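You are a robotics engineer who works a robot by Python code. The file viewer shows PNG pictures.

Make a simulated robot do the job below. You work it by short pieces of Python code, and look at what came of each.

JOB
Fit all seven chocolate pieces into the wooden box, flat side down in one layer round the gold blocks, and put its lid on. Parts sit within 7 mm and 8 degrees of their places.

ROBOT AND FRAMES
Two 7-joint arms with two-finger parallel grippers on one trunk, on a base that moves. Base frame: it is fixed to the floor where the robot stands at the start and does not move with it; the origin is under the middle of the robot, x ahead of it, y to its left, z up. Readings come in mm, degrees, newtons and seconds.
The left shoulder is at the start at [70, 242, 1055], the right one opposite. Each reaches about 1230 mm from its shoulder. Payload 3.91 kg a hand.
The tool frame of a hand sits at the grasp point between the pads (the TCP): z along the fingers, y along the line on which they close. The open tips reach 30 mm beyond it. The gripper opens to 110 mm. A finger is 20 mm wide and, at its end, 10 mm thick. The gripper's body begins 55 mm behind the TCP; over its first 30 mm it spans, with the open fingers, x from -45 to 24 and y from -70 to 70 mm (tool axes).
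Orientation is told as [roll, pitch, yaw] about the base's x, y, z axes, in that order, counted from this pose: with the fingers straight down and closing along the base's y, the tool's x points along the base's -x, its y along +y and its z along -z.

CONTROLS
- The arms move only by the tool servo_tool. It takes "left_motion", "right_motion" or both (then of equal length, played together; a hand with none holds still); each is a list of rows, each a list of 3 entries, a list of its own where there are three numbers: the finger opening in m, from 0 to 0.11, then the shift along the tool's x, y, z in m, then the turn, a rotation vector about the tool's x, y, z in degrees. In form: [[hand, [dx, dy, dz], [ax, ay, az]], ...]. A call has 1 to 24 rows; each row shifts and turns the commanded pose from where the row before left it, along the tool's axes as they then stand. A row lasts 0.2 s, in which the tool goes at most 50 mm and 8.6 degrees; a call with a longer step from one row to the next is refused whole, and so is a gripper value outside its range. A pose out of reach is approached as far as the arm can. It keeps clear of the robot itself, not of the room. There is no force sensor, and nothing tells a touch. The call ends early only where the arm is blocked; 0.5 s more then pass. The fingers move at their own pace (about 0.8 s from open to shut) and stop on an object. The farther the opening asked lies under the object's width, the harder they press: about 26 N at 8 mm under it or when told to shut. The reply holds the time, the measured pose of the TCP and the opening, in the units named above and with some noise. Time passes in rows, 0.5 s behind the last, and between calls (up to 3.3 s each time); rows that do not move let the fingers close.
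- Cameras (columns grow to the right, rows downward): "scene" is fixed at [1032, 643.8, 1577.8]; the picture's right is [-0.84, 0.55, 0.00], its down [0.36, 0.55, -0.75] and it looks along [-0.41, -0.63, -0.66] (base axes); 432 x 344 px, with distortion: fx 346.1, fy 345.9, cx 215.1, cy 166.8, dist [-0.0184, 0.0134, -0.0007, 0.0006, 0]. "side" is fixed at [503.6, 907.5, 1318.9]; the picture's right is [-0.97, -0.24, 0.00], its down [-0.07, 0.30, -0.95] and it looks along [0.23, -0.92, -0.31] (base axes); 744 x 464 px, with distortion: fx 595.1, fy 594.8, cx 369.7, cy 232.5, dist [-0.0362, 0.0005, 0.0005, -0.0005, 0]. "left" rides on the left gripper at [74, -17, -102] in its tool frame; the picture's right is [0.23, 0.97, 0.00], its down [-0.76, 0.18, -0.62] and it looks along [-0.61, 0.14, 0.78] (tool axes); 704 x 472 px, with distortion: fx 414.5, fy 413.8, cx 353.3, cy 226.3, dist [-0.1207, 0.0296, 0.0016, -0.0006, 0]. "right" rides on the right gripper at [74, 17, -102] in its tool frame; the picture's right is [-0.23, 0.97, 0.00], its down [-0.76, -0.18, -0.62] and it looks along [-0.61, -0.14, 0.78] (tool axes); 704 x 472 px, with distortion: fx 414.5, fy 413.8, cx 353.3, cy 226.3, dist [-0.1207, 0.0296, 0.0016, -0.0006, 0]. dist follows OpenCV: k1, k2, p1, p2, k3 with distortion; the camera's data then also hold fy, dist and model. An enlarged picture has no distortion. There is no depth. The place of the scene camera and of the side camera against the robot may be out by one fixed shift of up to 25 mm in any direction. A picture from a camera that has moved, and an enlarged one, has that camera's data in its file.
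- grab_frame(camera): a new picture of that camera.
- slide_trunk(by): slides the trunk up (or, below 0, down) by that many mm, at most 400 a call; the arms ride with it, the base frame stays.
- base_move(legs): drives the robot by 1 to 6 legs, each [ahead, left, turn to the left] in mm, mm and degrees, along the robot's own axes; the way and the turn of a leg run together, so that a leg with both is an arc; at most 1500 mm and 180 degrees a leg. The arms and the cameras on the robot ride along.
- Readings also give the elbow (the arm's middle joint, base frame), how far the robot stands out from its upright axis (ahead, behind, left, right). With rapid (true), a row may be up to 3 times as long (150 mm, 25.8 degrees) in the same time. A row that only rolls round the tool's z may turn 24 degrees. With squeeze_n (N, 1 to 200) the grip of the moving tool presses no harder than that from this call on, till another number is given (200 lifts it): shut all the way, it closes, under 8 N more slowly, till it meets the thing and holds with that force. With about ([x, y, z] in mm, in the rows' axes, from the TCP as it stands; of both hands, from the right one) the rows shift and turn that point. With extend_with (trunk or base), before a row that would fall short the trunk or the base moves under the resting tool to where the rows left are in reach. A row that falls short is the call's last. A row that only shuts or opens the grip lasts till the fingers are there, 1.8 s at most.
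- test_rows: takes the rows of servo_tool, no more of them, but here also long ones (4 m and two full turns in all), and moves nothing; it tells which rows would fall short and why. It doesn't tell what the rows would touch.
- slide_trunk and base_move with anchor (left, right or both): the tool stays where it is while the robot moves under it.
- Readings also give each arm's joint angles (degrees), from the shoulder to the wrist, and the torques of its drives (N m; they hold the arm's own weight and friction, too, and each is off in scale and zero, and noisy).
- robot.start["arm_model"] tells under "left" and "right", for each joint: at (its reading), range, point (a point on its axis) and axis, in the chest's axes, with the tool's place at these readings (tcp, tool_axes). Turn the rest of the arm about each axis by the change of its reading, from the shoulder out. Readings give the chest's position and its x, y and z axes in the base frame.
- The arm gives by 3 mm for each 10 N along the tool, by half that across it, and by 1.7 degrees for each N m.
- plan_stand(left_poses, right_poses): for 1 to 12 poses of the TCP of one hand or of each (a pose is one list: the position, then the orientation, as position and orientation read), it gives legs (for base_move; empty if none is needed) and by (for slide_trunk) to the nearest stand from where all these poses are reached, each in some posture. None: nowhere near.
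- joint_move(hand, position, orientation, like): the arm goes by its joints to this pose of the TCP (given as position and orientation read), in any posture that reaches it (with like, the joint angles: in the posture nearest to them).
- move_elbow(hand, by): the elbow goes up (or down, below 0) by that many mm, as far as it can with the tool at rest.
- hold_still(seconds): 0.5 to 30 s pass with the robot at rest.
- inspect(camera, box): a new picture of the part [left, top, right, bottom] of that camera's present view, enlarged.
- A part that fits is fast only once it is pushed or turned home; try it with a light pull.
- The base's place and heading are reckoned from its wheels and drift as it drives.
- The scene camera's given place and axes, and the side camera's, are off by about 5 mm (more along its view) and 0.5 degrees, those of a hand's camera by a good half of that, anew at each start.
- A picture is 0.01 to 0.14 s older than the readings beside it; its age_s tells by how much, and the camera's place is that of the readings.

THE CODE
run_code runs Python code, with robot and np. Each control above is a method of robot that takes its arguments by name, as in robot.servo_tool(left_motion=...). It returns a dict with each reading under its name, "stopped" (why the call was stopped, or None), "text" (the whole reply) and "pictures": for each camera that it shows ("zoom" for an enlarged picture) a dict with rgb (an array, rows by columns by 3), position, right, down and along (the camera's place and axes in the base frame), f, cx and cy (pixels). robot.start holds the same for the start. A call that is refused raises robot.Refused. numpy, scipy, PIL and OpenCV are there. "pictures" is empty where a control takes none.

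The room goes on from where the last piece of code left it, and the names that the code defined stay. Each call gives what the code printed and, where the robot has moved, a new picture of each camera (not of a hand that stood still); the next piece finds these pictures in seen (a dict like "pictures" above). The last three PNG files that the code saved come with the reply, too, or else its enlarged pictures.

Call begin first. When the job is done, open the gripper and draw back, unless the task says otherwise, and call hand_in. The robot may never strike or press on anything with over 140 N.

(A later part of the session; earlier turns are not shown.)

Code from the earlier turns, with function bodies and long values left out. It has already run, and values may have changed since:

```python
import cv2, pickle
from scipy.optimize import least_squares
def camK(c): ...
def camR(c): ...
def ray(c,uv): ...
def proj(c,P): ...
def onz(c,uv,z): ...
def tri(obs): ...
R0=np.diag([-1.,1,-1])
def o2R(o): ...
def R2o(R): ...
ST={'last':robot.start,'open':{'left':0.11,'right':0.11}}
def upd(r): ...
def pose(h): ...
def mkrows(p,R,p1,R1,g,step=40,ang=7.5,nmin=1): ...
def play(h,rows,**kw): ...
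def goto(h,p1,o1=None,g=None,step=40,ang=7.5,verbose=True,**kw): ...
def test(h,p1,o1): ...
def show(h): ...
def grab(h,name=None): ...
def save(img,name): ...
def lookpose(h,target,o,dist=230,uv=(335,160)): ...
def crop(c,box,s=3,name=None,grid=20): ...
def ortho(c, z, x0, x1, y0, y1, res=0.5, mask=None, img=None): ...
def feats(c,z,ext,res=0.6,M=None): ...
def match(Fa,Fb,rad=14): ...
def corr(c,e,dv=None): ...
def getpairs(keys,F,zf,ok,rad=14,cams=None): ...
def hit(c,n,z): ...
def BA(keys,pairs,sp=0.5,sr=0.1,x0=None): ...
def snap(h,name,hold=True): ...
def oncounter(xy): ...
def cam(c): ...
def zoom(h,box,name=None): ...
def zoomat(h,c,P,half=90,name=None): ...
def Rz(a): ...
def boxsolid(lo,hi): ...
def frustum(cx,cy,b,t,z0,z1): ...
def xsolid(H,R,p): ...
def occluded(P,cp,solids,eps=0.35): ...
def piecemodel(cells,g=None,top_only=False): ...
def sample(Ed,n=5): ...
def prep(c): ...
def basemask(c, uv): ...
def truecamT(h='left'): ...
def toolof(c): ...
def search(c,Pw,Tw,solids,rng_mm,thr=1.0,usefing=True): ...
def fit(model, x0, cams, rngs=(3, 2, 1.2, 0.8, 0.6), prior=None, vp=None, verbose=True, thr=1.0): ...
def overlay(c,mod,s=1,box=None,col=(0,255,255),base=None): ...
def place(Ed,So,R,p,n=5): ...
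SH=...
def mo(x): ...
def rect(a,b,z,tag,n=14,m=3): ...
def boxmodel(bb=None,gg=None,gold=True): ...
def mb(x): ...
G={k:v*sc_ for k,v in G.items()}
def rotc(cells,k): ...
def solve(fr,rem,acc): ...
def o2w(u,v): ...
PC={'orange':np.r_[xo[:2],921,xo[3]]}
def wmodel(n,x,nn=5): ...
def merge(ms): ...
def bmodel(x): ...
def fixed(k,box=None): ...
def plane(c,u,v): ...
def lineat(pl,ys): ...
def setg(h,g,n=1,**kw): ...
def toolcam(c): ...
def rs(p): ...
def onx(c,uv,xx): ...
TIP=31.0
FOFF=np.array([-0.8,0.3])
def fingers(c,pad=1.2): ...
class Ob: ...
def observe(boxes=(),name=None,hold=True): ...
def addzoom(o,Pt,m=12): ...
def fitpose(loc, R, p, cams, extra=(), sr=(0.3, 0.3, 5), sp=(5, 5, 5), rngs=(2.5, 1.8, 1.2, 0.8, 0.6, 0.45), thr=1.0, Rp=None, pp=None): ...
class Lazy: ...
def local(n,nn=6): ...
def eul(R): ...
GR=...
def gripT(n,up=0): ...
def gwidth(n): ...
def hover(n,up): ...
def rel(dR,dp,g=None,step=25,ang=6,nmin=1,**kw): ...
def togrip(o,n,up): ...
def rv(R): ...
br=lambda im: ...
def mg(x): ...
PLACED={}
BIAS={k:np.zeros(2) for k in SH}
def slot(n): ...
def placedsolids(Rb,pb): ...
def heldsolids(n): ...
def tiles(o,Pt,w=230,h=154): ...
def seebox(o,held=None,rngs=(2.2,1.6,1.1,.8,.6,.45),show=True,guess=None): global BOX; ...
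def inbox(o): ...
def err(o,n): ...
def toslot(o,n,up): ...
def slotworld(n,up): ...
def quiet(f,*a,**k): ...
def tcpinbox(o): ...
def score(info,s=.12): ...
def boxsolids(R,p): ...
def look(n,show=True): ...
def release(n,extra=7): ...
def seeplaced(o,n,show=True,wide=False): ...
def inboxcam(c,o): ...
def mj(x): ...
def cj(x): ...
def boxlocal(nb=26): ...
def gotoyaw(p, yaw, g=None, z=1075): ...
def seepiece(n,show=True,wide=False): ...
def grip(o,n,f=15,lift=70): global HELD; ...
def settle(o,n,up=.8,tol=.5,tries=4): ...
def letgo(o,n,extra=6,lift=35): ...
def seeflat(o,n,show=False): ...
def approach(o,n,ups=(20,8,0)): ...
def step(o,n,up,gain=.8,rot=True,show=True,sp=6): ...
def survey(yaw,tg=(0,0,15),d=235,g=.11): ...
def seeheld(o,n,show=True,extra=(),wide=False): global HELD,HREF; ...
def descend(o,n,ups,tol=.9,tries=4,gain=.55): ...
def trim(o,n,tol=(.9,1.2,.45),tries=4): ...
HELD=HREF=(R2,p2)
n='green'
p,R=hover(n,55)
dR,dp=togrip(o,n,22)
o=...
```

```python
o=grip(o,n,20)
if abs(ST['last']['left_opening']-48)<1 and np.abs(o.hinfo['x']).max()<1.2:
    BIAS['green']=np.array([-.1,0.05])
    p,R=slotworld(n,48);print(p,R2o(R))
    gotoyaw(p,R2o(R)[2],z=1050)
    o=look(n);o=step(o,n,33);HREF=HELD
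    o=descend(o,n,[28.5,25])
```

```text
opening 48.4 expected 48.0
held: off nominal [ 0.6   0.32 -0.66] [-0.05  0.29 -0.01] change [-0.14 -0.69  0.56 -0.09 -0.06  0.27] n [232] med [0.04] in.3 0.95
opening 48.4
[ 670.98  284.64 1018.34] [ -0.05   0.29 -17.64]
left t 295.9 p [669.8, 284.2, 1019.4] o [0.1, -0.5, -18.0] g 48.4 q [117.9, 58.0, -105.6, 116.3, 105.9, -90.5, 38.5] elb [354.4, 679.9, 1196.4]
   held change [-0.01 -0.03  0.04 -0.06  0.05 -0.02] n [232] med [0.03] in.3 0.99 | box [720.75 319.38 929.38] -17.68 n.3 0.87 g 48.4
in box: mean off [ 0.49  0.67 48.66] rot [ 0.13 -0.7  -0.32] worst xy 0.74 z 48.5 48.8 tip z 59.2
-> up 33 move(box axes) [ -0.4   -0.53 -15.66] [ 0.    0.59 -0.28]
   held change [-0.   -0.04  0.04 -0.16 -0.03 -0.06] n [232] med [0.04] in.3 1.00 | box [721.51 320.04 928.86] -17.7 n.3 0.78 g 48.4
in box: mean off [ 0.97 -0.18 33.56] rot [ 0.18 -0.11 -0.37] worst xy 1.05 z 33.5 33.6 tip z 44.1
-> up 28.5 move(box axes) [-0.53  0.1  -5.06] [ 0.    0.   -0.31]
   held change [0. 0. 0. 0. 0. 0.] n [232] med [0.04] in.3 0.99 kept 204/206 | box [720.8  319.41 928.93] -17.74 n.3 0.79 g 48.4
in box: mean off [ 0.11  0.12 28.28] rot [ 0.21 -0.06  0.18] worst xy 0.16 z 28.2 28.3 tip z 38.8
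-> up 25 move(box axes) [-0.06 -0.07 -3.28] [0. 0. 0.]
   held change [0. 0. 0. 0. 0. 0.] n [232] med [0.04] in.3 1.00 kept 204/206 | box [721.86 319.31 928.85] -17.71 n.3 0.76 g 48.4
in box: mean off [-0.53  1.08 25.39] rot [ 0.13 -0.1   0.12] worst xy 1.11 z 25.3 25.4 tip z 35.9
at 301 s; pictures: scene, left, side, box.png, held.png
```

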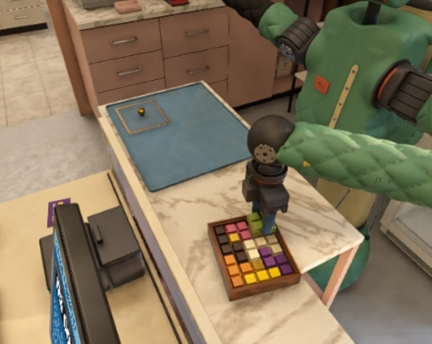

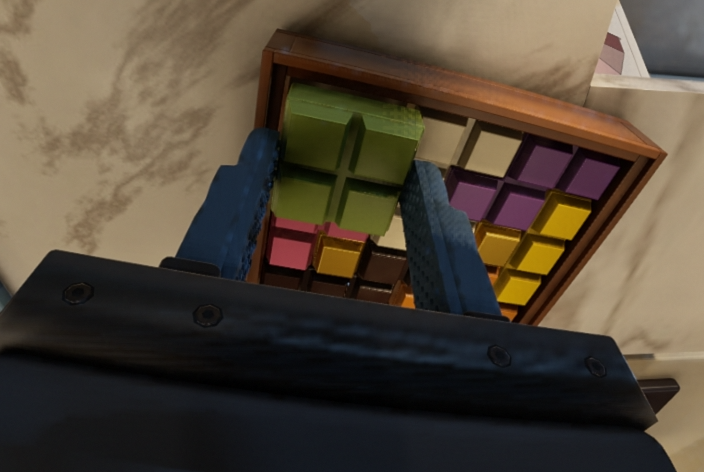

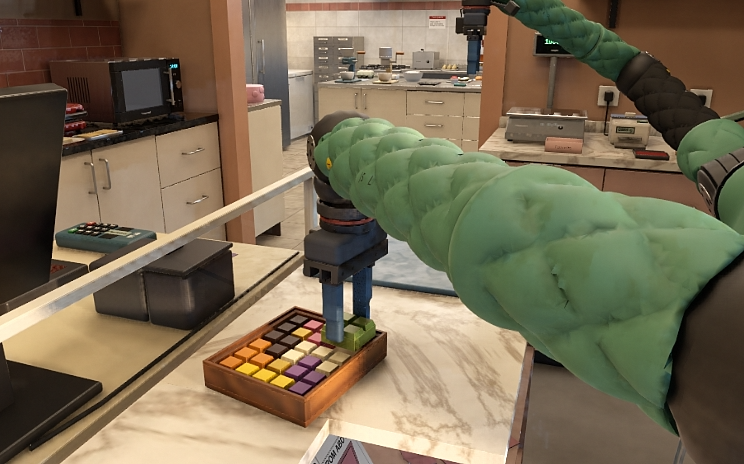

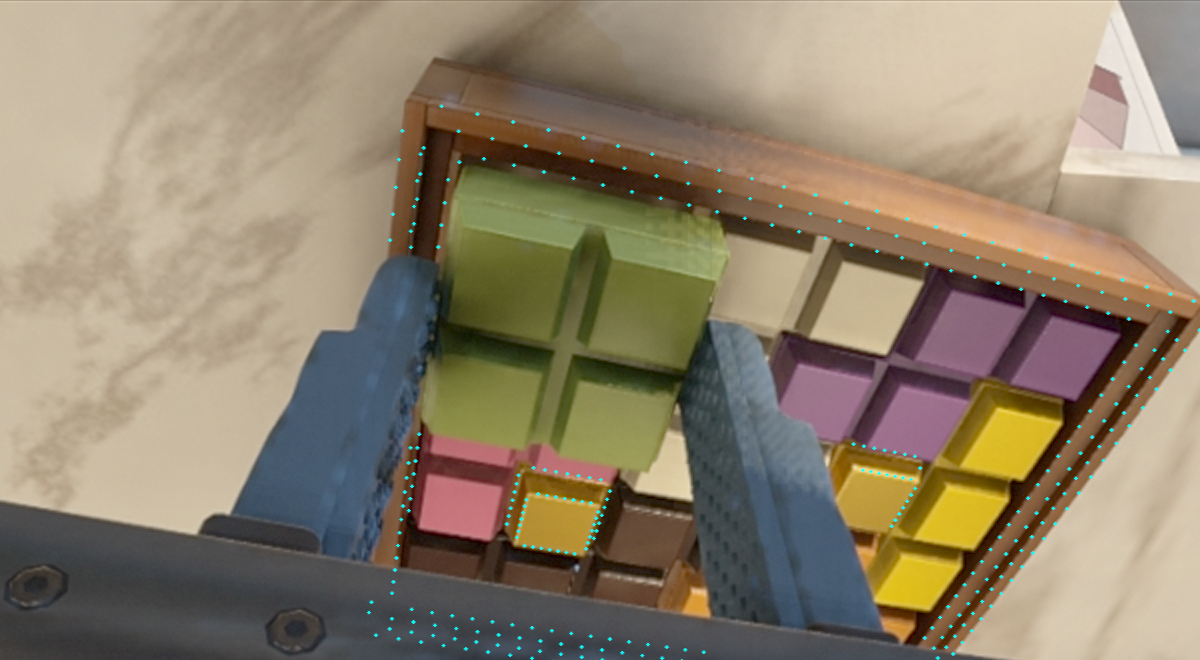

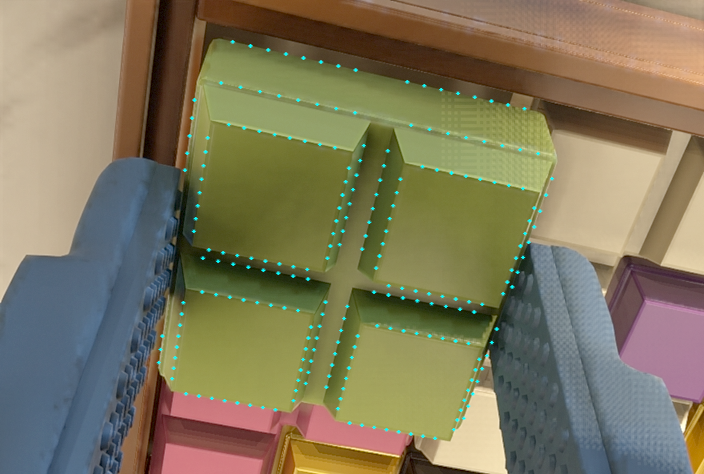

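```python
o=step(o,n,20.7,gain=.55)
BIAS['green']=np.array([-.3,-.25]);o.d=err(o,n)
if o.d[:,2].mean()<22.3:
    o=step(o,n,17.3,gain=.55);o=settle(o,n,17.1,tol=.5)
```

```text
-> up 20.7 move(box axes) [ 0.29 -0.6  -4.69] [0. 0. 0.]
   held change [0. 0. 0. 0. 0. 0.] n [232] med [0.04] in.3 1.00 kept 207/208 | box [721.46 319.8  928.54] -17.68 n.3 0.78 g 48.4
in box: mean off [ 0.08  0.56 19.84] rot [ 0.15 -0.12  0.12] worst xy 0.59 z 19.8 19.9 tip z 30.4
in box: mean off [ 0.28  0.86 19.84] rot [ 0.15 -0.12  0.12] worst xy 0.89 z 19.8 19.9 tip z 30.4
-> up 17.3 move(box axes) [-0.16 -0.47 -2.54] [0. 0. 0.]
   held change [0. 0. 0. 0. 0. 0.] n [216] med [0.05] in.3 1.00 kept 190/191 | box [720.86 320.22 928.22] -17.54 n.3 0.80 g 48.4
in box: mean off [ 0.07  1.54 17.2 ] rot [ 0.13 -0.22  0.02] worst xy 1.55 z 17.1 17.3 tip z 27.7
-> up 17.1 move(box axes) [-0.07 -1.54 -0.1 ] [0. 0. 0.]
   held change [0. 0. 0. 0. 0. 0.] n [216] med [0.04] in.3 1.00 kept 191/192 | box [720.89 318.93 928.13] -17.68 n.3 0.77 g 48.4
in box: mean off [-0.27  0.22 16.67] rot [ 0.13 -0.1   0.12] worst xy 0.3 z 16.6 16.7 tip z 27.2
at 304 s; pictures: scene, left, side, box.png, held.png
```

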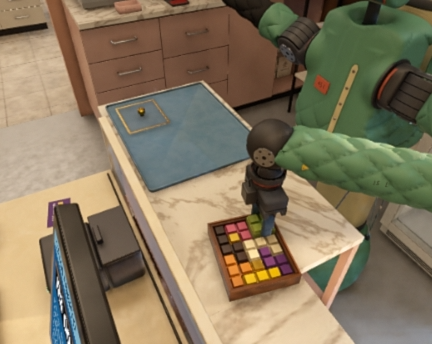

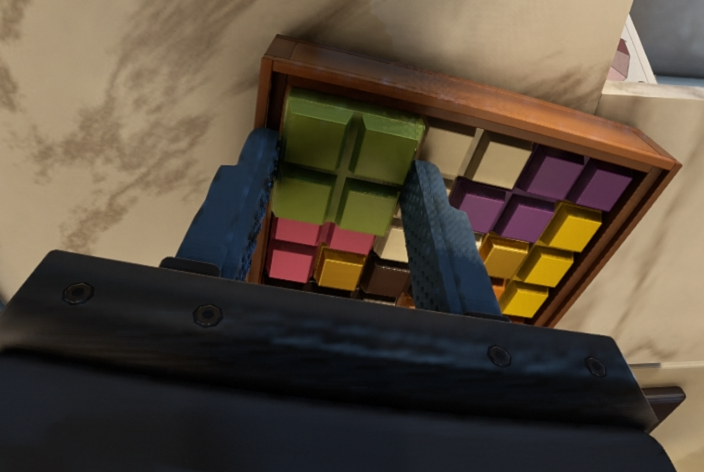

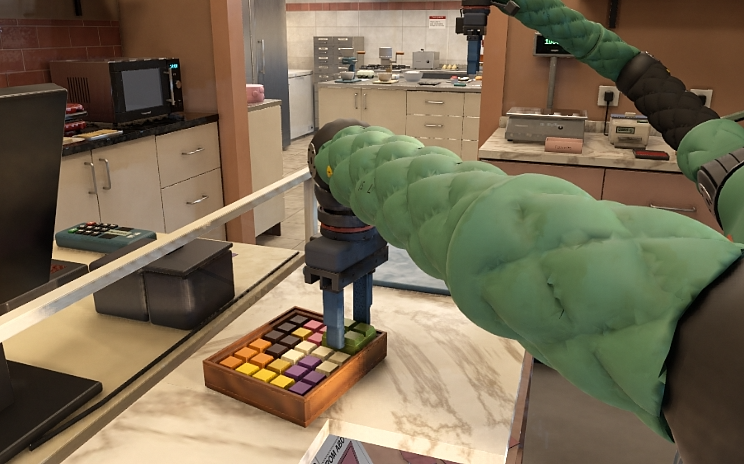

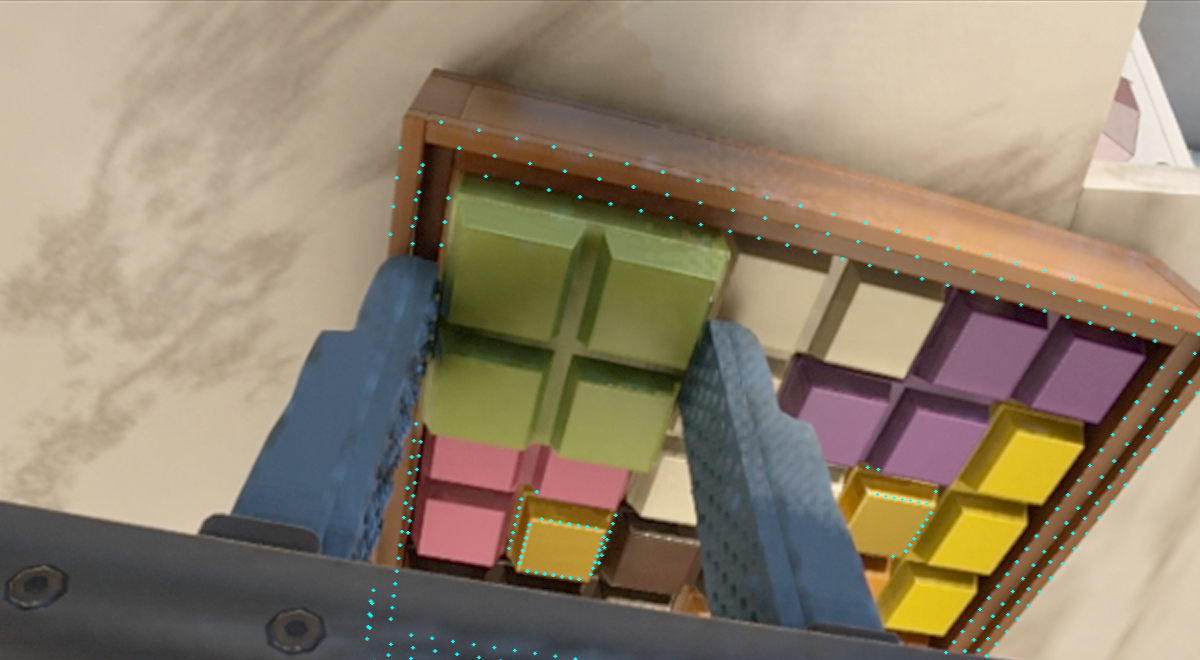

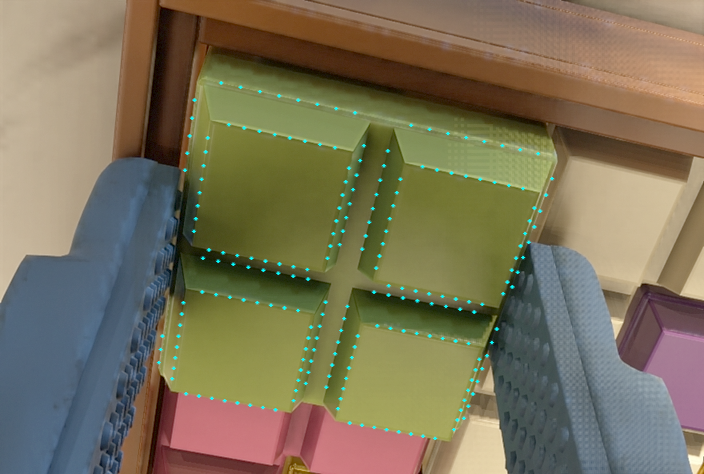

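```python
o=letgo(o,n,8,lift=45);seeflat(o,n);HREF=None
o=survey(-18,(-8,0,15),245)
for k in list(PLACED):
    keep=PLACED[k];seeplaced(o,k,show=False);PLACED[k]=keep
zs=fixed('side',[195,295,395,430]);save(zs['rgb'],'held.png')
```

```text
box world [720.56 319.16 928.69] [  0.02  -0.06 -17.63] n [93, 167, 68, 90] med [0.12, 0.1, 0.14, 0.15] in.3 0.84
green placed: off nominal [-0.25 -0.34  0.28] rot [-0.19 -0.    0.14] z 0.2 0.3 n [224] med [0.04] in.3 0.99
green flat: off nominal [-0.14 -0.27] yaw 0.16 n [208, 0, 0, 0, 208] med [0.05, None, None, None, 0.06] in.3 1.00
left t 307.1 p [684.2, 330.6, 1061.4] o [-0.4, 0.1, -18.0] g 109.8 q [119.6, 60.4, -104.2, 112.1, 107.7, -95.0, 32.7] elb [334.2, 696.5, 1194.4]
box world [722.34 320.77 930.19] [  0.14  -0.03 -17.56] n [85, 167, 69, 173] med [0.16, 0.08, 0.09, 0.07] in.3 0.81
pink flat: off nominal [-0.51  0.52] yaw 0.08 n [68, 101, 0, 0] med [0.06, 0.1, None, None] in.3 0.98
dark flat: off nominal [-0.29 -1.09] yaw 0.03 n [0, 281, 0, 36] med [None, 0.1, None, 0.11] in.3 0.86
yellow flat: off nominal [0.  0.8] yaw 0.15 n [0, 0, 28, 139] med [None, None, 0.18, 0.09] in.3 0.96
cream flat: off nominal [0.13 0.11] yaw -0.06 n [156, 78, 114, 52] med [0.06, 0.08, 0.07, 0.07] in.3 0.91
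purple flat: off nominal [-0.02  0.2 ] yaw -0.33 n [38, 0, 226, 28] med [0.08, None, 0.11, 0.21] in.3 0.96
orange flat: off nominal [0.57 0.03] yaw 0.26 n [0, 87, 0, 205] med [None, 0.08, None, 0.09] in.3 0.95
green flat: off nominal [-0.4  -0.35] yaw 0.2 n [255, 0, 0, 0] med [0.11, None, None, None] in.3 0.98
pink placed: off nominal [-0.52  0.66  0.54] rot [ 0.18 -0.68  0.15] z 0.4 0.7 n [176] med [0.05] in.3 0.98
dark placed: off nominal [-0.39 -1.1   0.25] rot [-0.12 -0.23 -0.04] z 0.1 0.4 n [281] med [0.08] in.3 0.89
yellow placed: off nominal [-0.79  0.05  1.36] rot [-0.83  0.29  0.32] z 1.2 1.5 n [169] med [0.06] in.3 0.96
cream placed: off nominal [-0.16 -0.06  0.63] rot [-0.42 -0.01 -0.05] z 0.5 0.7 n [292] med [0.06] in.3 0.89
purple placed: off nominal [ 0.06  0.22 -0.66] rot [-0.42  0.35 -0.37] z -0.8 -0.6 n [262] med [0.1] in.3 0.95
orange placed: off nominal [ 0.73 -0.09  0.16] rot [-0.45 -1.03 -0.35] z -0.2 0.5 n [237] med [0.05] in.3 0.95
green placed: off nominal [-0.44 -0.18  0.45] rot [ 0.34 -0.31  0.25] z 0.3 0.6 n [255] med [0.06] in.3 0.98
at 308 s; pictures: scene, left, side, box.png, held.png
```

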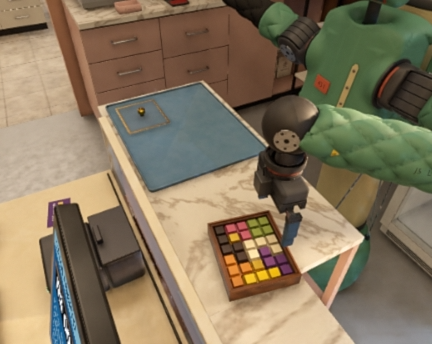

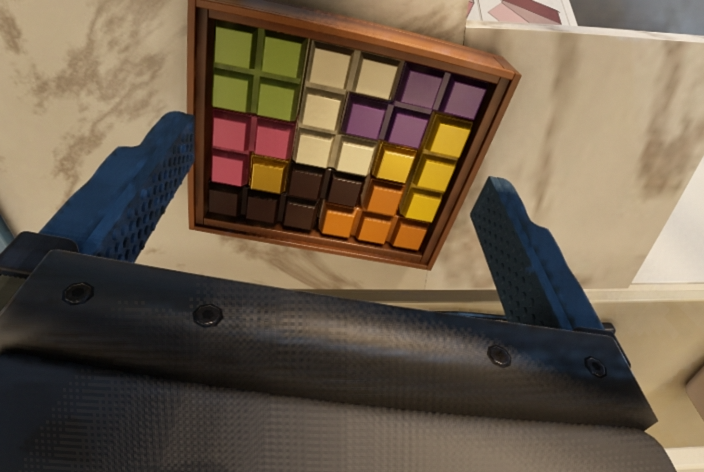

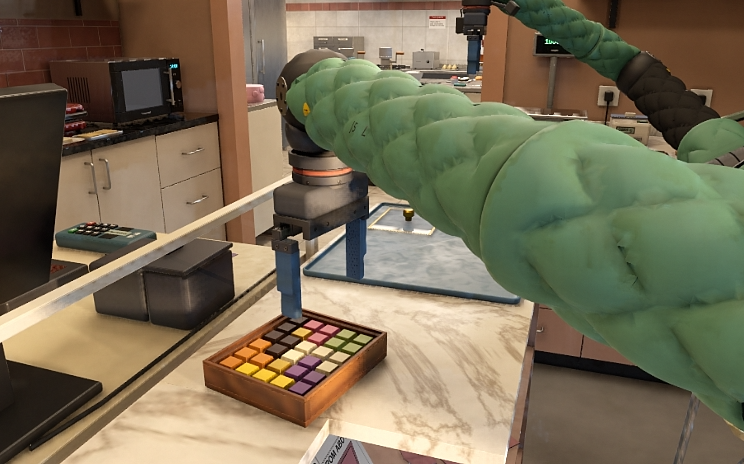

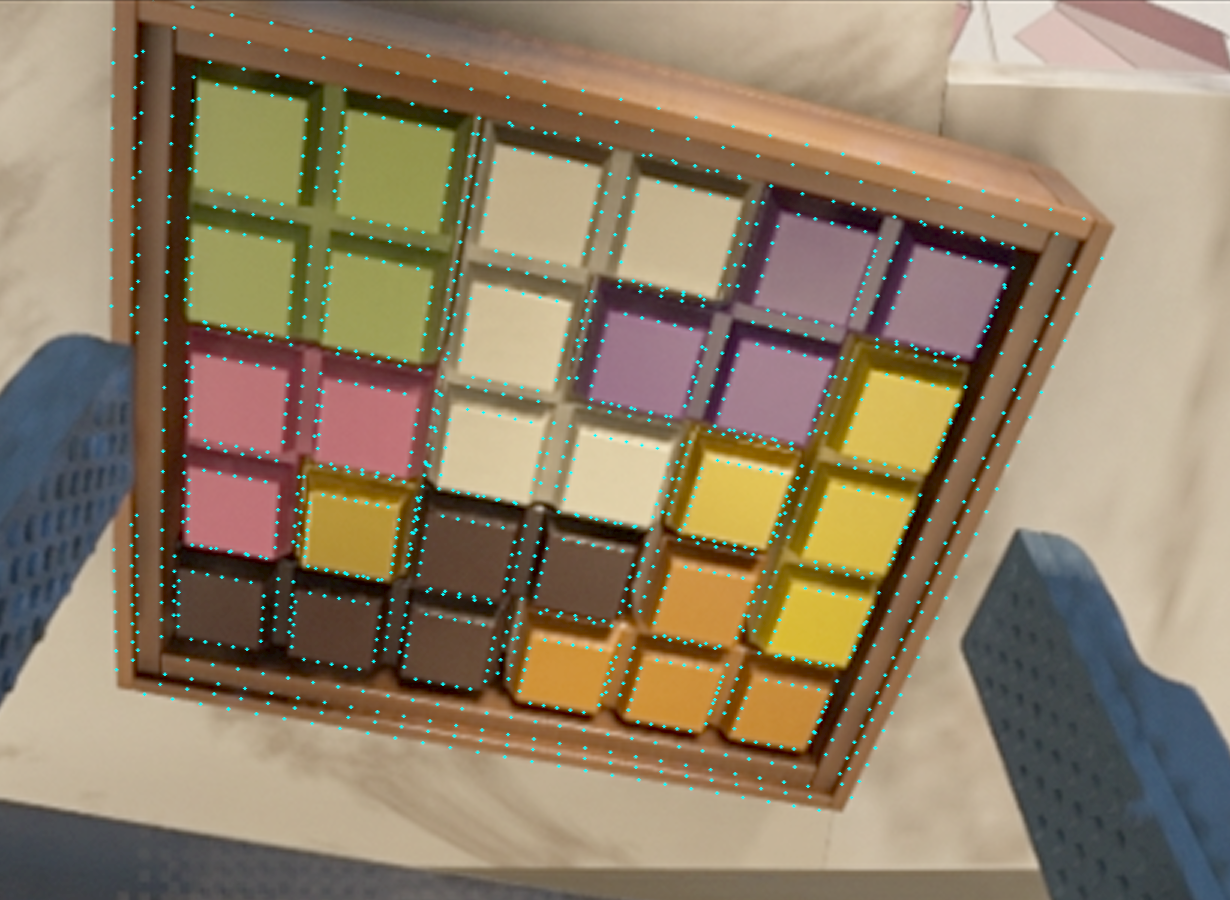

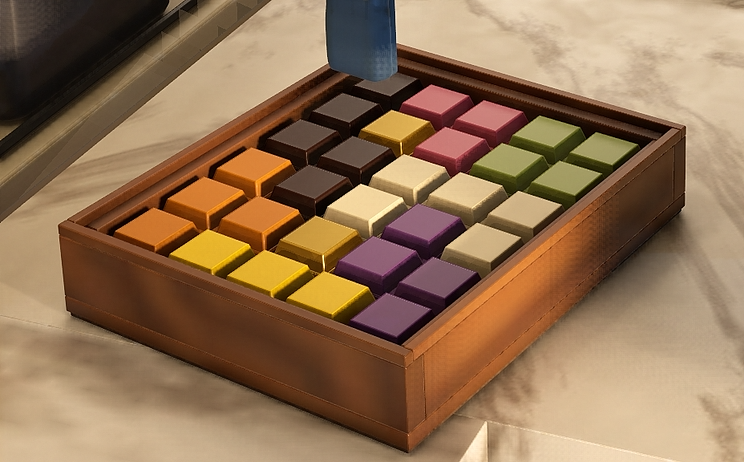

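```python
LV=[]
for yaw in(-5,-95):
    p=lookpose('left',[694,-290,930],[0,0,yaw],250,uv=(345,140));print(p)
    gotoyaw(p,yaw,g=.11,z=1060)
    o=observe(name=f'lid{yaw}')
    Pt=(np.array([[694+a,-290+b,929] for a in np.linspace(-75,75,12) for b in np.linspace(-88,88,12)])-o.p)@o.R
    o.t=tiles(o,Pt,240,170)
    o.k=addzoom(o,(np.array([[694+a,-290+b,z_] for a in(-18,18) for b in(-18,18) for z_ in(925,960)])-o.p)@o.R,4)
    LV.append(o)
zs=fixed('side',[365,195,455,245])
save(np.vstack([np.hstack([q.full['rgb'] for q in LV]),np.hstack([br(q.k['rgb'][:472]) for q in LV])]),'m.png');save(zs['rgb'],'m1.png')
```

```text
[ 657.09 -290.48 1050.45]
left t 312.9 p [655.5, -289.8, 1051.4] o [-0.1, -0.1, -5.1] g 109.8 q [116.3, 0.2, -98.8, 87.5, 116.5, -82.8, 78.5] elb [557.3, 208.3, 1292.7]
[ 693.52 -253.09 1050.45]
left t 316.9 p [692.8, -253.7, 1051.4] o [0.1, -0.2, -95.0] g 109.8 q [107.8, 4.0, -90.2, 86.8, 107.1, -91.5, -12.1] elb [587.3, 243.9, 1219.8]
at 317 s; pictures: scene, left, side, m.png, m1.png
```

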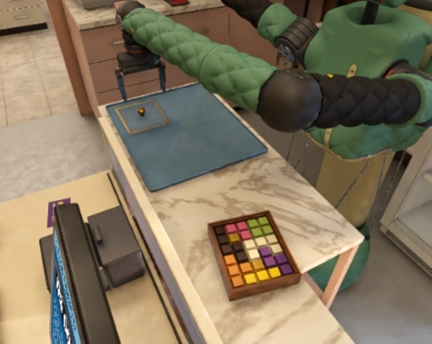

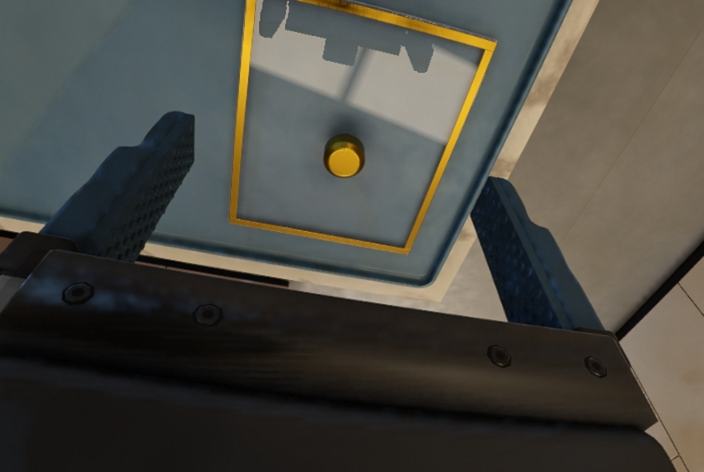

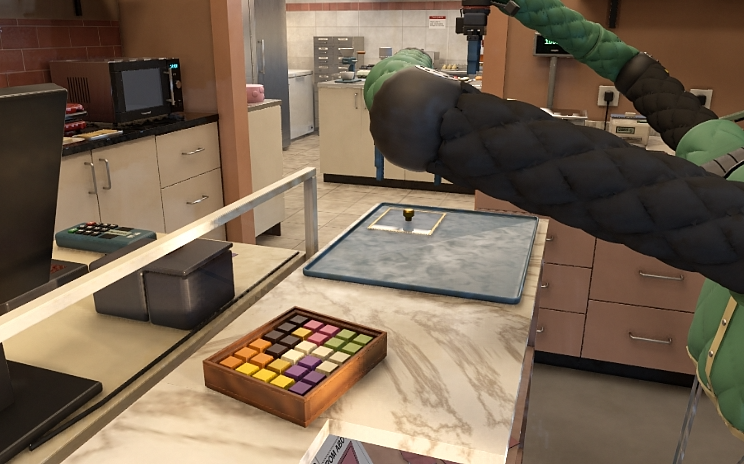

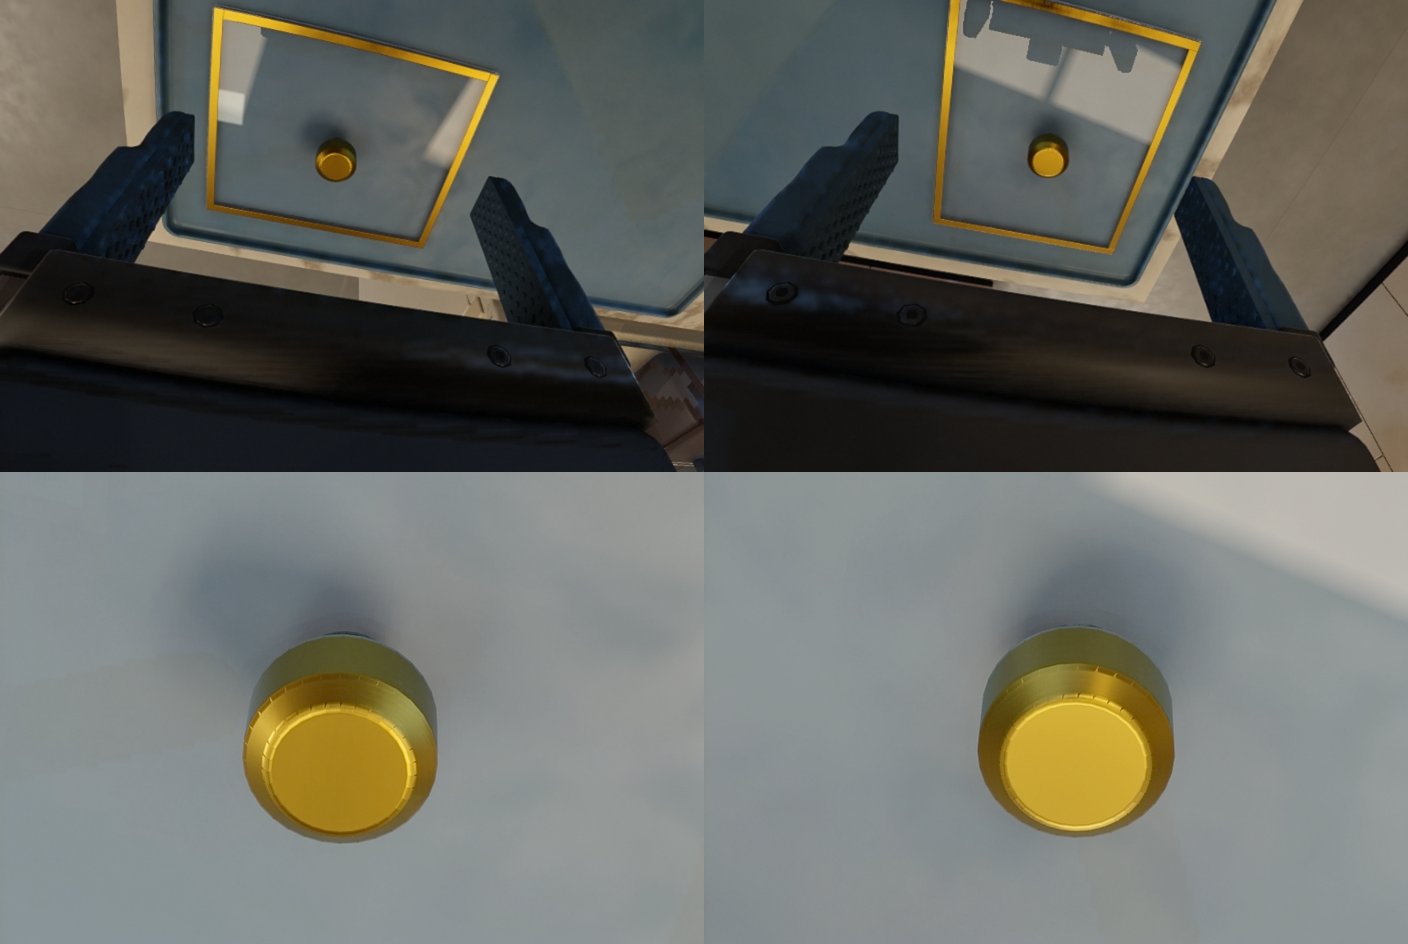

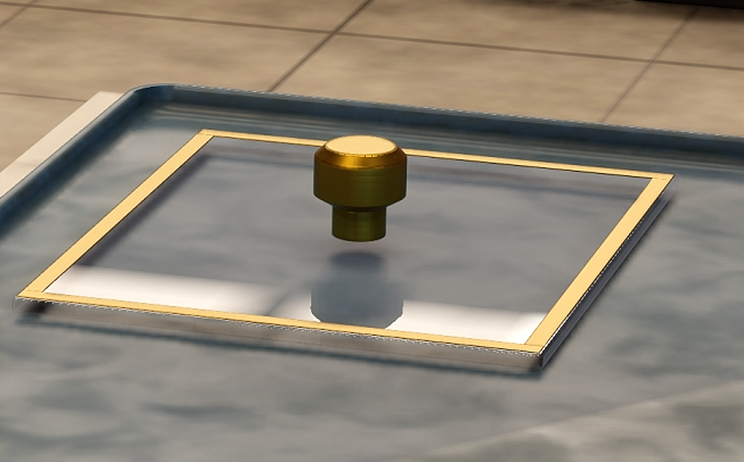

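```python
def wcam(c,o):
    c2=dict(c);c2['position']=o.p+o.R@c['position'];c2['right'],c2['down'],c2['along']=camR(c)@o.R.T;return c2
a,b=[wcam(q.full,q) for q in LV]
cs=[tri([(a,u),(b,v)]) for u,v in[((215,8),(230,223)),((207,208),(409,253)),((424,247),(496,42))]];print(cs)
ka,kb=[wcam(q.k,q) for q in LV]
kt=tri([(ka,(340,298)),(kb,(372,291))]);print('knob top',kt)
dist=(kt[0]-ka['position'])@camR(ka)[2];print('head dia',194/ka['f']*(dist+3),'top dia',150/ka['f']*dist)
d2=(kt[0]-zs['position'])@camR(zs)[2];s=d2/zs['f'];el=np.arcsin(-ray(zs,(360,180))[2]);print('side scale',s,np.degrees(el),'head dia',93*s,'stem',54*s,'heights below top',[(v-145)*s/np.cos(el) for v in(157,194,234)])
c0,c1,c2=[c[0] for c in cs];print(np.linalg.norm(c1-c0),np.linalg.norm(c2-c1),(c0+c2)/2,np.degrees(np.arctan2(*(c1-c0)[[1,0]])))
save(np.hstack([br(cv2.resize(LV[0].t[i]['rgb'],(704,472))) for i in(0,2)]),'m.png')
```

```text
[(array([ 625.3 , -362.28,  929.71]), [1.4, 1.0]), (array([ 756.05, -374.7 ,  927.41]), [0.6, 0.6]), (array([ 768.02, -218.9 ,  929.81]), [0.7, 0.9])]
knob top (array([ 696.86, -290.84,  952.67]), [2.9, 2.9])
head dia 23.56415428568824 top dia 17.988332558203396
side scale 0.2579024492943678 16.539150630003537 head dia 23.984927784376204 stem 13.92673226189586 heights below top [np.float64(3.2284031471940167), np.float64(13.18264618437557), np.float64(23.943990008355623)]
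131.35576634229244 156.28205671404754 [ 696.66 -290.59  929.76] -5.428982426695844
at 317 s; pictures: m.png
```

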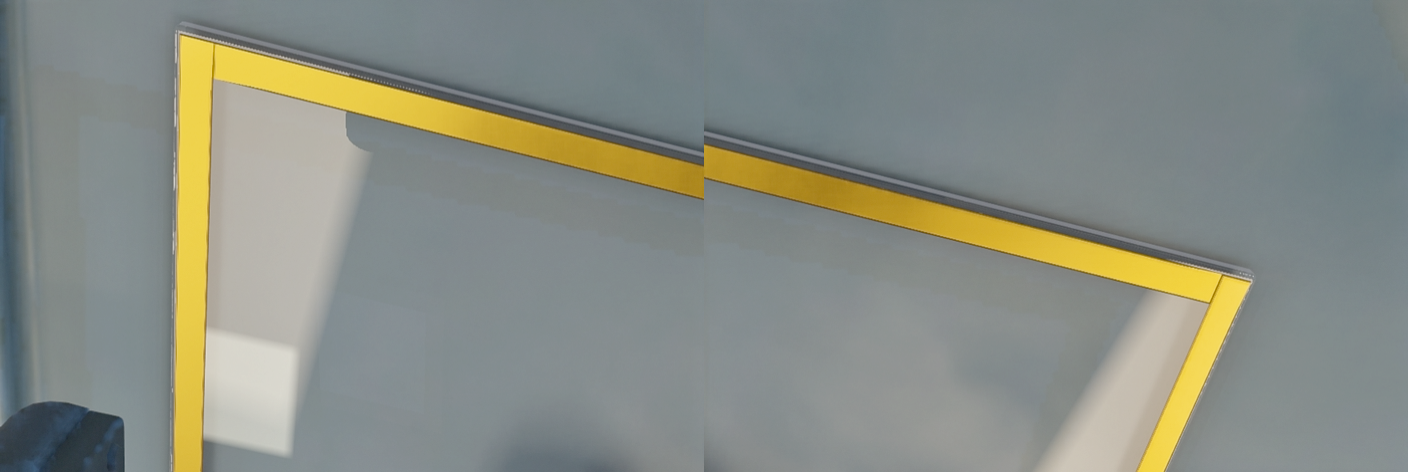

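```python
for k,(di,dj,ya) in dict(pink=(-.38,.47,-.05),dark=(-.33,-1.05,-.2),yellow=(.1,.8,.2),cream=(.18,.08,-.05),purple=(0,.2,-.18),orange=(.57,-.03,0),green=(-.27,-.3,.18)).items():
    BIAS[k]=np.zeros(2);Rs,ps=slot(k);c=np.mean([[i*G['P'],j*G['P'],0] for i,j in SH[k]],axis=0)
    R=Rz(ya)@Rs;PLACED[k]=(R,Rs@c+ps+[di,dj,0]-R@c)
LP=dict(a=65.7,b=78.07,fw=6.,r=12.,rt=9.,ht=24.,hu=21.,hl=11.)
def circ(r,z,tag,n=28):
    out=[]
    for t in np.arange(n)*2*np.pi/n:
        c=np.array([r*np.cos(t),r*np.sin(t),z]);d=np.array([-np.sin(t),np.cos(t),0])*.5;out.append((c-d,c+d,tag,1))
    return out
def cyl(r0,r1,z0,z1,n=20):
    k=(r0-r1)/(z1-z0);m=np.hypot(1,k)
    return np.array([[np.cos(t)/m,np.sin(t)/m,k/m,(r0+k*z0)/m] for t in np.arange(n)*2*np.pi/n]+[[0,0,1,z1],[0,0,-1,-z0]])
def lidmodel(L=None):
    L=L or LP;a,b,fw,r,rt,ht,hu,hl=[L[k] for k in LP]
    Ed=rect(a,b,0,'out',30)+rect(a-fw,b-fw,0,'in',30)+circ(rt,ht,'ktop')+circ(r,hu,'kup')+circ(r,hl,'klow')
    return Ed,[cyl(r,r,hl,hu),cyl(r,rt,hu,ht),cyl(7,7,0,hl)]
cams=[];grp=[]
for i,q in enumerate(LV):
    for c in q.t+[q.k]: cams.append(wcam(c,q));grp.append(i)
def ml(x): return place(*lidmodel(dict(zip(LP,x[4:12]))),Rz(x[3]),x[:3])
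xl=np.r_[696.7,-290.6,929,-5.0,list(LP.values()),np.zeros(12)];nj=12
for rg in(2.2,1.6,1.1,.8,.6,.45,.4):
    Pw,Tw,tag,So=ml(xl);M=[search(c,Pw,Tw,So,rg,2) for c in cj(xl)]
    def res(x,raw=False):
        Pw=ml(x)[0];r=np.concatenate([((proj(c,Pw[I])-q)*nv).sum(1)/sc for c,(I,q,nv,g,sc) in zip(cj(x),M) if len(I)])
        if raw: return r
        r=r/max(.12,rg*.2);d=x[nj:].reshape(-1,6)
        return np.r_[np.sign(r)*np.sqrt(np.log1p(r*r))*.5,(d[:,:3]/.7).ravel(),(d[:,3:]/.08).ravel(),(x[2]-929)/1.,(x[6:12]-list(LP.values())[2:])/.5]
    xl=xl+least_squares(lambda d:res(xl+d),np.zeros(len(xl)),max_nfev=10).x
r=res(xl,True);print(xl[:nj],np.median(np.abs(r)),len(r),'b-a',xl[5]-xl[4]);print(xl[nj:].reshape(-1,6))
cc=cj(xl);save(np.vstack([np.hstack([cv2.resize(br(overlay(cc[i],ml(xl))),(704,472)) for i in ii]) for ii in((0,len(LV[0].t)),(len(LV[0].t)+2,-1))]),'m.png')
```

```text
[ 696.94 -291.08  928.89   -5.21   65.65   78.02    4.81   11.79    9.08   23.18   20.39   11.24] 0.04138684709363235 849 b-a 12.370166852720033
[[ 0.01 -0.49  0.23  0.05  0.07 -0.01]
 [-0.01  0.49 -0.17 -0.02  0.04 -0.  ]]
at 317 s; pictures: m.png
```

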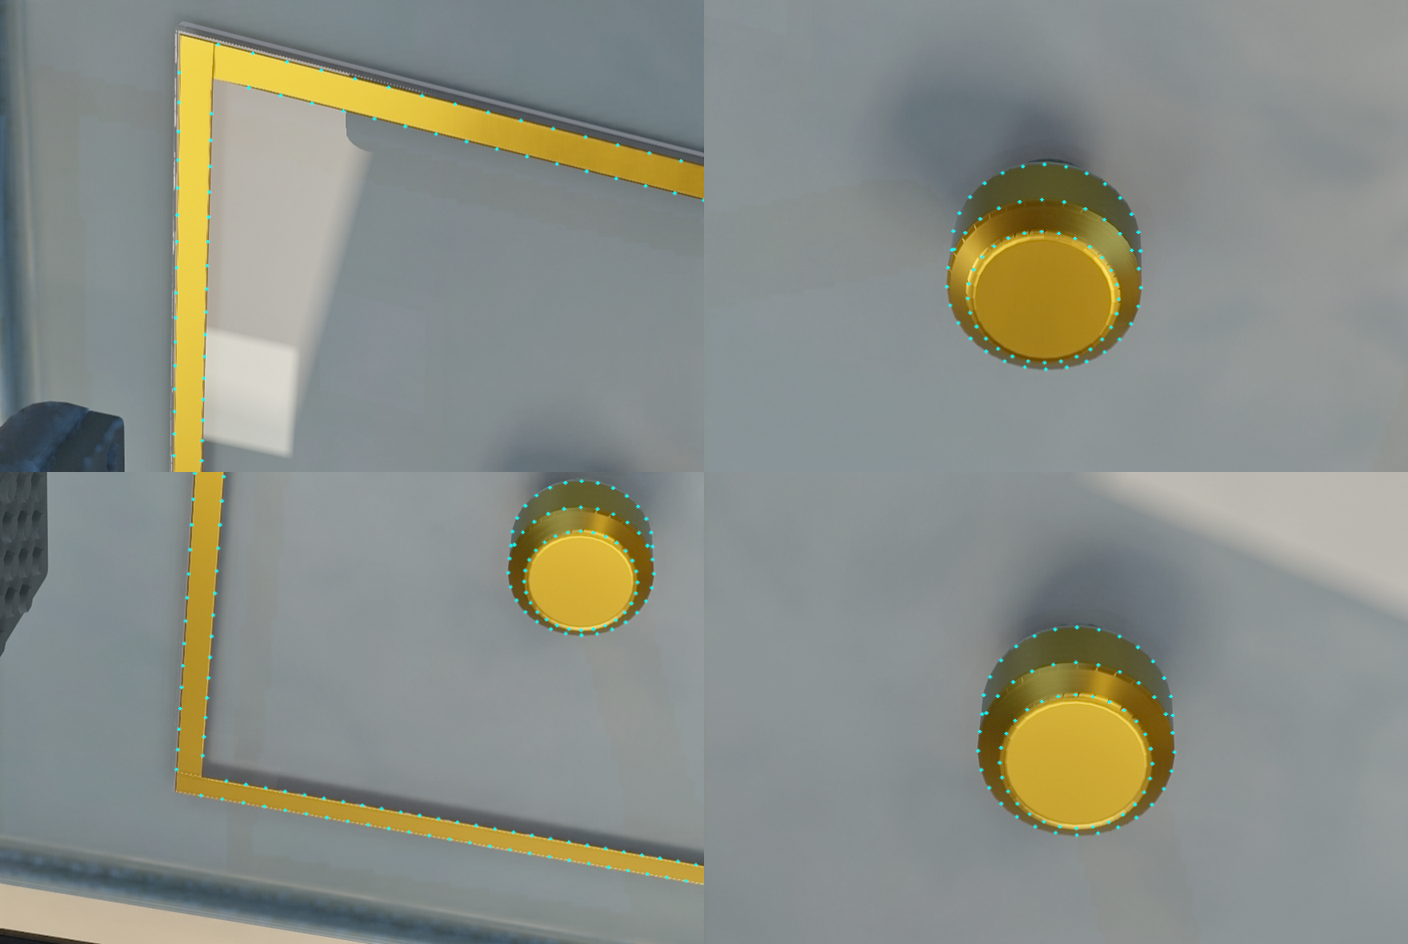

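```python
LP=dict(zip(LP,xl[4:12]));LID=xl[:4].copy()
LIDLOC=place(*lidmodel(),np.eye(3),np.zeros(3))
def lidgrip(up): return R0,np.array([0,0,6+up+TIP])-R0@np.r_[FOFF,0]
def seelid(o,R,p,sr=(.15,.15,3),sp=(4,4,2),rngs=(3,2,1.3,.8,.5,.4),reuse=False):
    if not reuse: o.lt=tiles(o,LIDLOC[0]@R.T+p,330,200)
    o.lk=addzoom(o,LIDLOC[0][np.char.startswith(LIDLOC[2],'k')]@R.T+p,14)
    R1,p1,info=fitpose(LIDLOC,R,p,(o.t if reuse else o.lt)+[o.lk],sr=sr,sp=sp,rngs=rngs,thr=2)
    o.Rl,o.pl,o.linfo=R1,p1,info
    save(np.vstack([br(overlay(o.full,info['mod'],2,(0,0,704,330))),np.pad(br(overlay(o.lk,info['mod'])),((0,0),(0,704),(0,0)))]),'fit.png')
    return o
def lidview():
    o=observe();seelid(o,o.R.T@Rz(LID[3]),o.R.T@(LID[:3]-o.p))
    print('lid world',o.p+o.R@o.pl,eul(o.R@o.Rl),o.linfo['txt']);return o
def tolid(o,up):
    Rt,pt=lidgrip(up);return o.Rl@Rt,o.pl+o.Rl@pt
Rt,pt=lidgrip(50)
gotoyaw(LID[:3]+Rz(LID[3])@pt,LID[3],g=.038,z=1040)
o=lidview()
for up in(24,8,0):
    dR,dp=tolid(o,up)
    if np.linalg.norm(rv(dR))<.3: dR=np.eye(3)
    rel(dR,dp,step=20 if up>15 else 8);o=lidview();dR,dp=tolid(o,up);print('left over',dp,rv(dR))
    if np.abs(dp).max()>3: break
```

```text
left t 321.0 p [695.5, -292.4, 1015.1] o [0.6, 0.2, -5.2] g 37.5 q [112.9, -0.8, -100.3, 83.3, 113.8, -83.1, 75.4] elb [569.4, 197.5, 1258.4]
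lid world [ 697.57 -291.2   928.28] [-0.02 -0.05 -5.24] n [55, 73, 42, 35, 71] med [0.06, 0.04, 0.03, 0.02, 0.03] in.3 0.98
lid world [ 697.23 -291.19  928.24] [ 0.01 -0.04 -5.26] n [50, 83, 42, 41, 71] med [0.03, 0.04, 0.04, 0.01, 0.03] in.3 0.98
left over [ 2.28  1.88 -1.19] [-0.17  0.26 -0.03]
lid world [ 696.88 -290.8   927.75] [ 0.07 -0.02 -5.21] n [36, 92, 46, 48, 71] med [0.02, 0.04, 0.05, 0.02, 0.03] in.3 0.99
left over [-0.75 -0.56  1.05] [ 0.09 -0.21 -0.03]
lid world [ 697.1  -291.44  927.62] [ 0.06 -0.02 -5.2 ] n [36, 102, 47, 45, 71] med [0.02, 0.04, 0.04, 0.04, 0.03] in.3 0.98
left over [ 0.81 -0.31 -0.29] [ 0.07 -0.18 -0.03]
at 325 s; pictures: scene, left, side, fit.png
```

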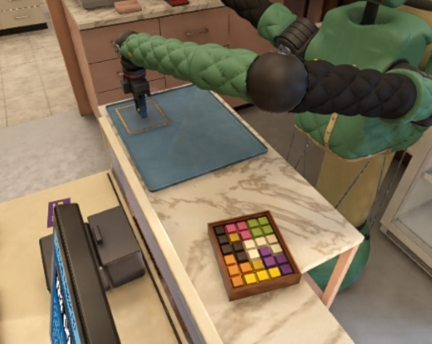

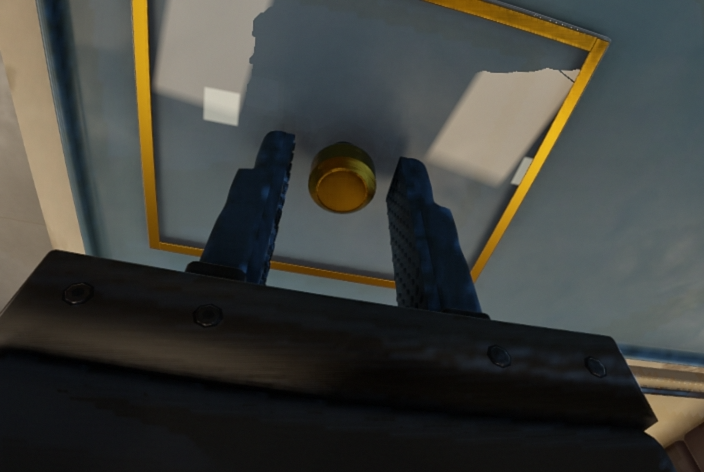

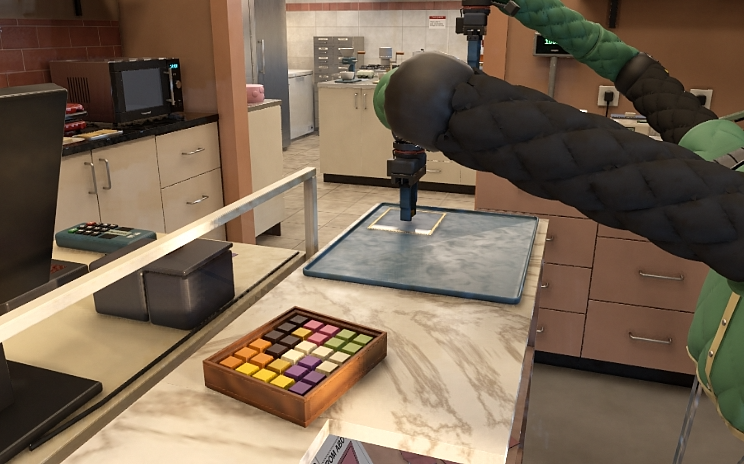

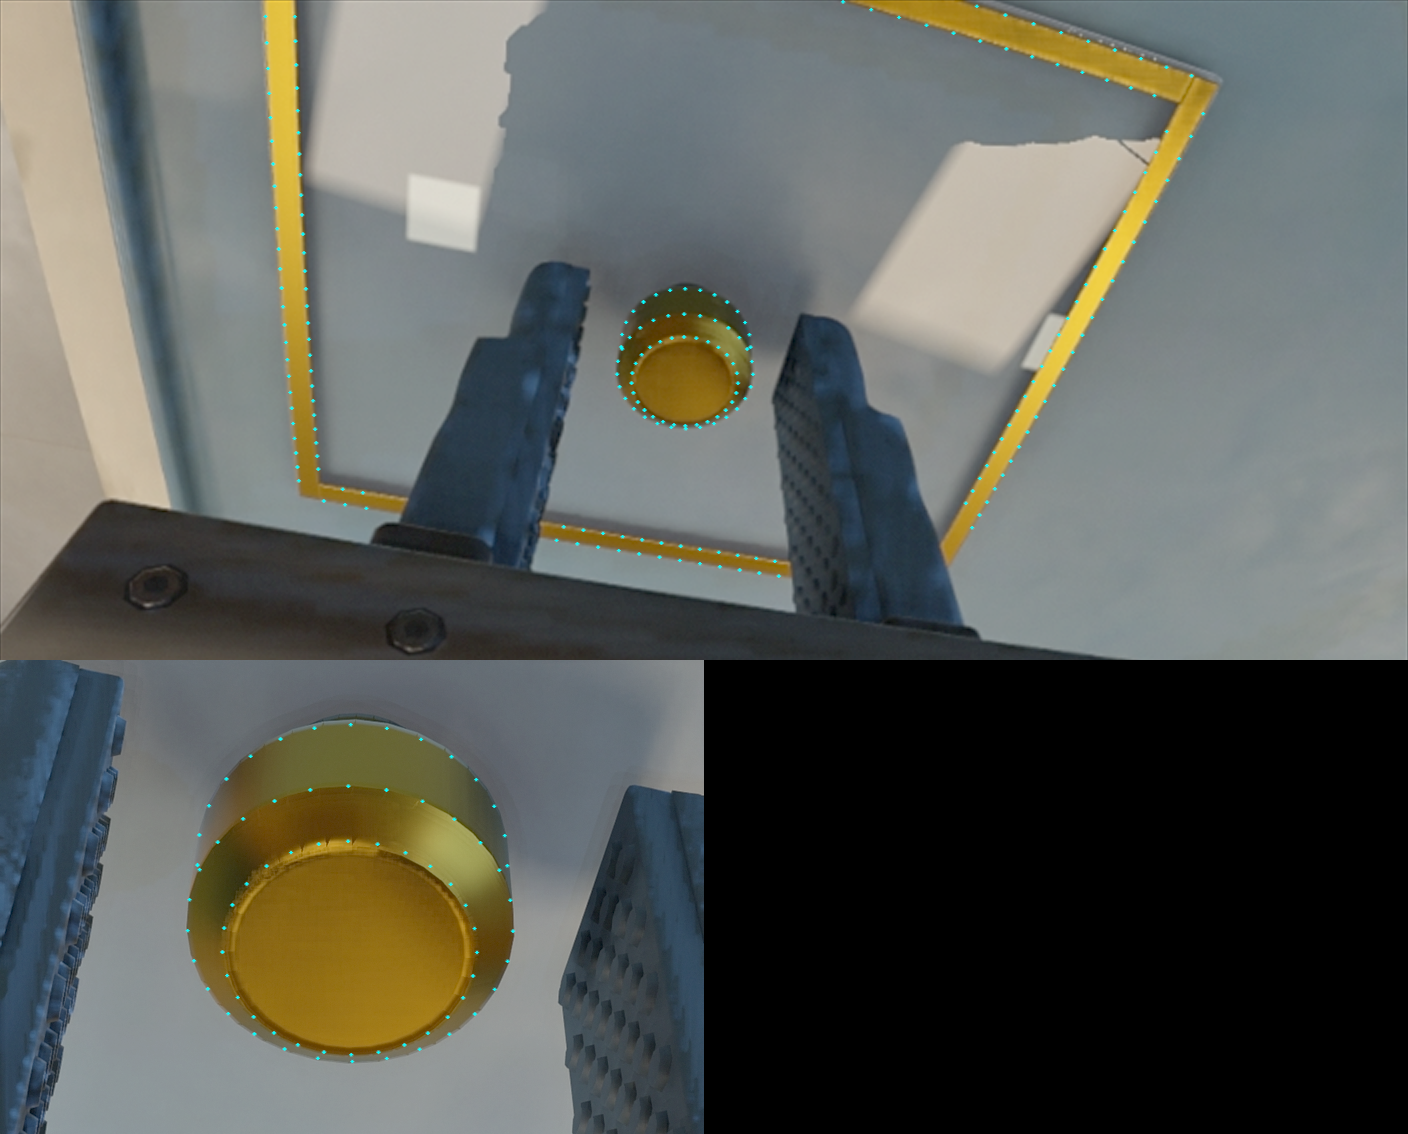

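```python
HL=(o.Rl,o.pl)
setg('left',0,1,squeeze_n=25);setg('left',0,3);print(ST['last']['left_opening'])
rel(np.eye(3),[0,0,-12],step=4)
def heldlid(o,reuse=False,rngs=(2,1.3,.8,.5,.4)):
    global HL
    seelid(o,*HL,sr=(1,1,2),sp=(2,2,2),rngs=rngs,reuse=reuse);HL=(o.Rl,o.pl)
    print('   lid in hand',o.pl,rv(o.Rl@R0),'change',o.linfo['x'],o.linfo['txt'][-9:],'g',ST['last']['left_opening'])
o=observe();heldlid(o)
rel(np.eye(3),[0,0,-50],step=15)
o=observe();heldlid(o)
```

```text
23.1
   lid in hand [-0.56  0.08 35.59] [ 0.12 -0.18 -0.15] change [ 0.46  0.13  1.12 -0.05 -0.    0.12] in.3 0.97 g 23.1
   lid in hand [-0.56  0.08 35.6 ] [ 0.18 -0.22 -0.12] change [ 0.    0.   -0.   -0.06 -0.03 -0.03] in.3 0.99 g 23.1
at 330 s; pictures: scene, left, side, fit.png
```

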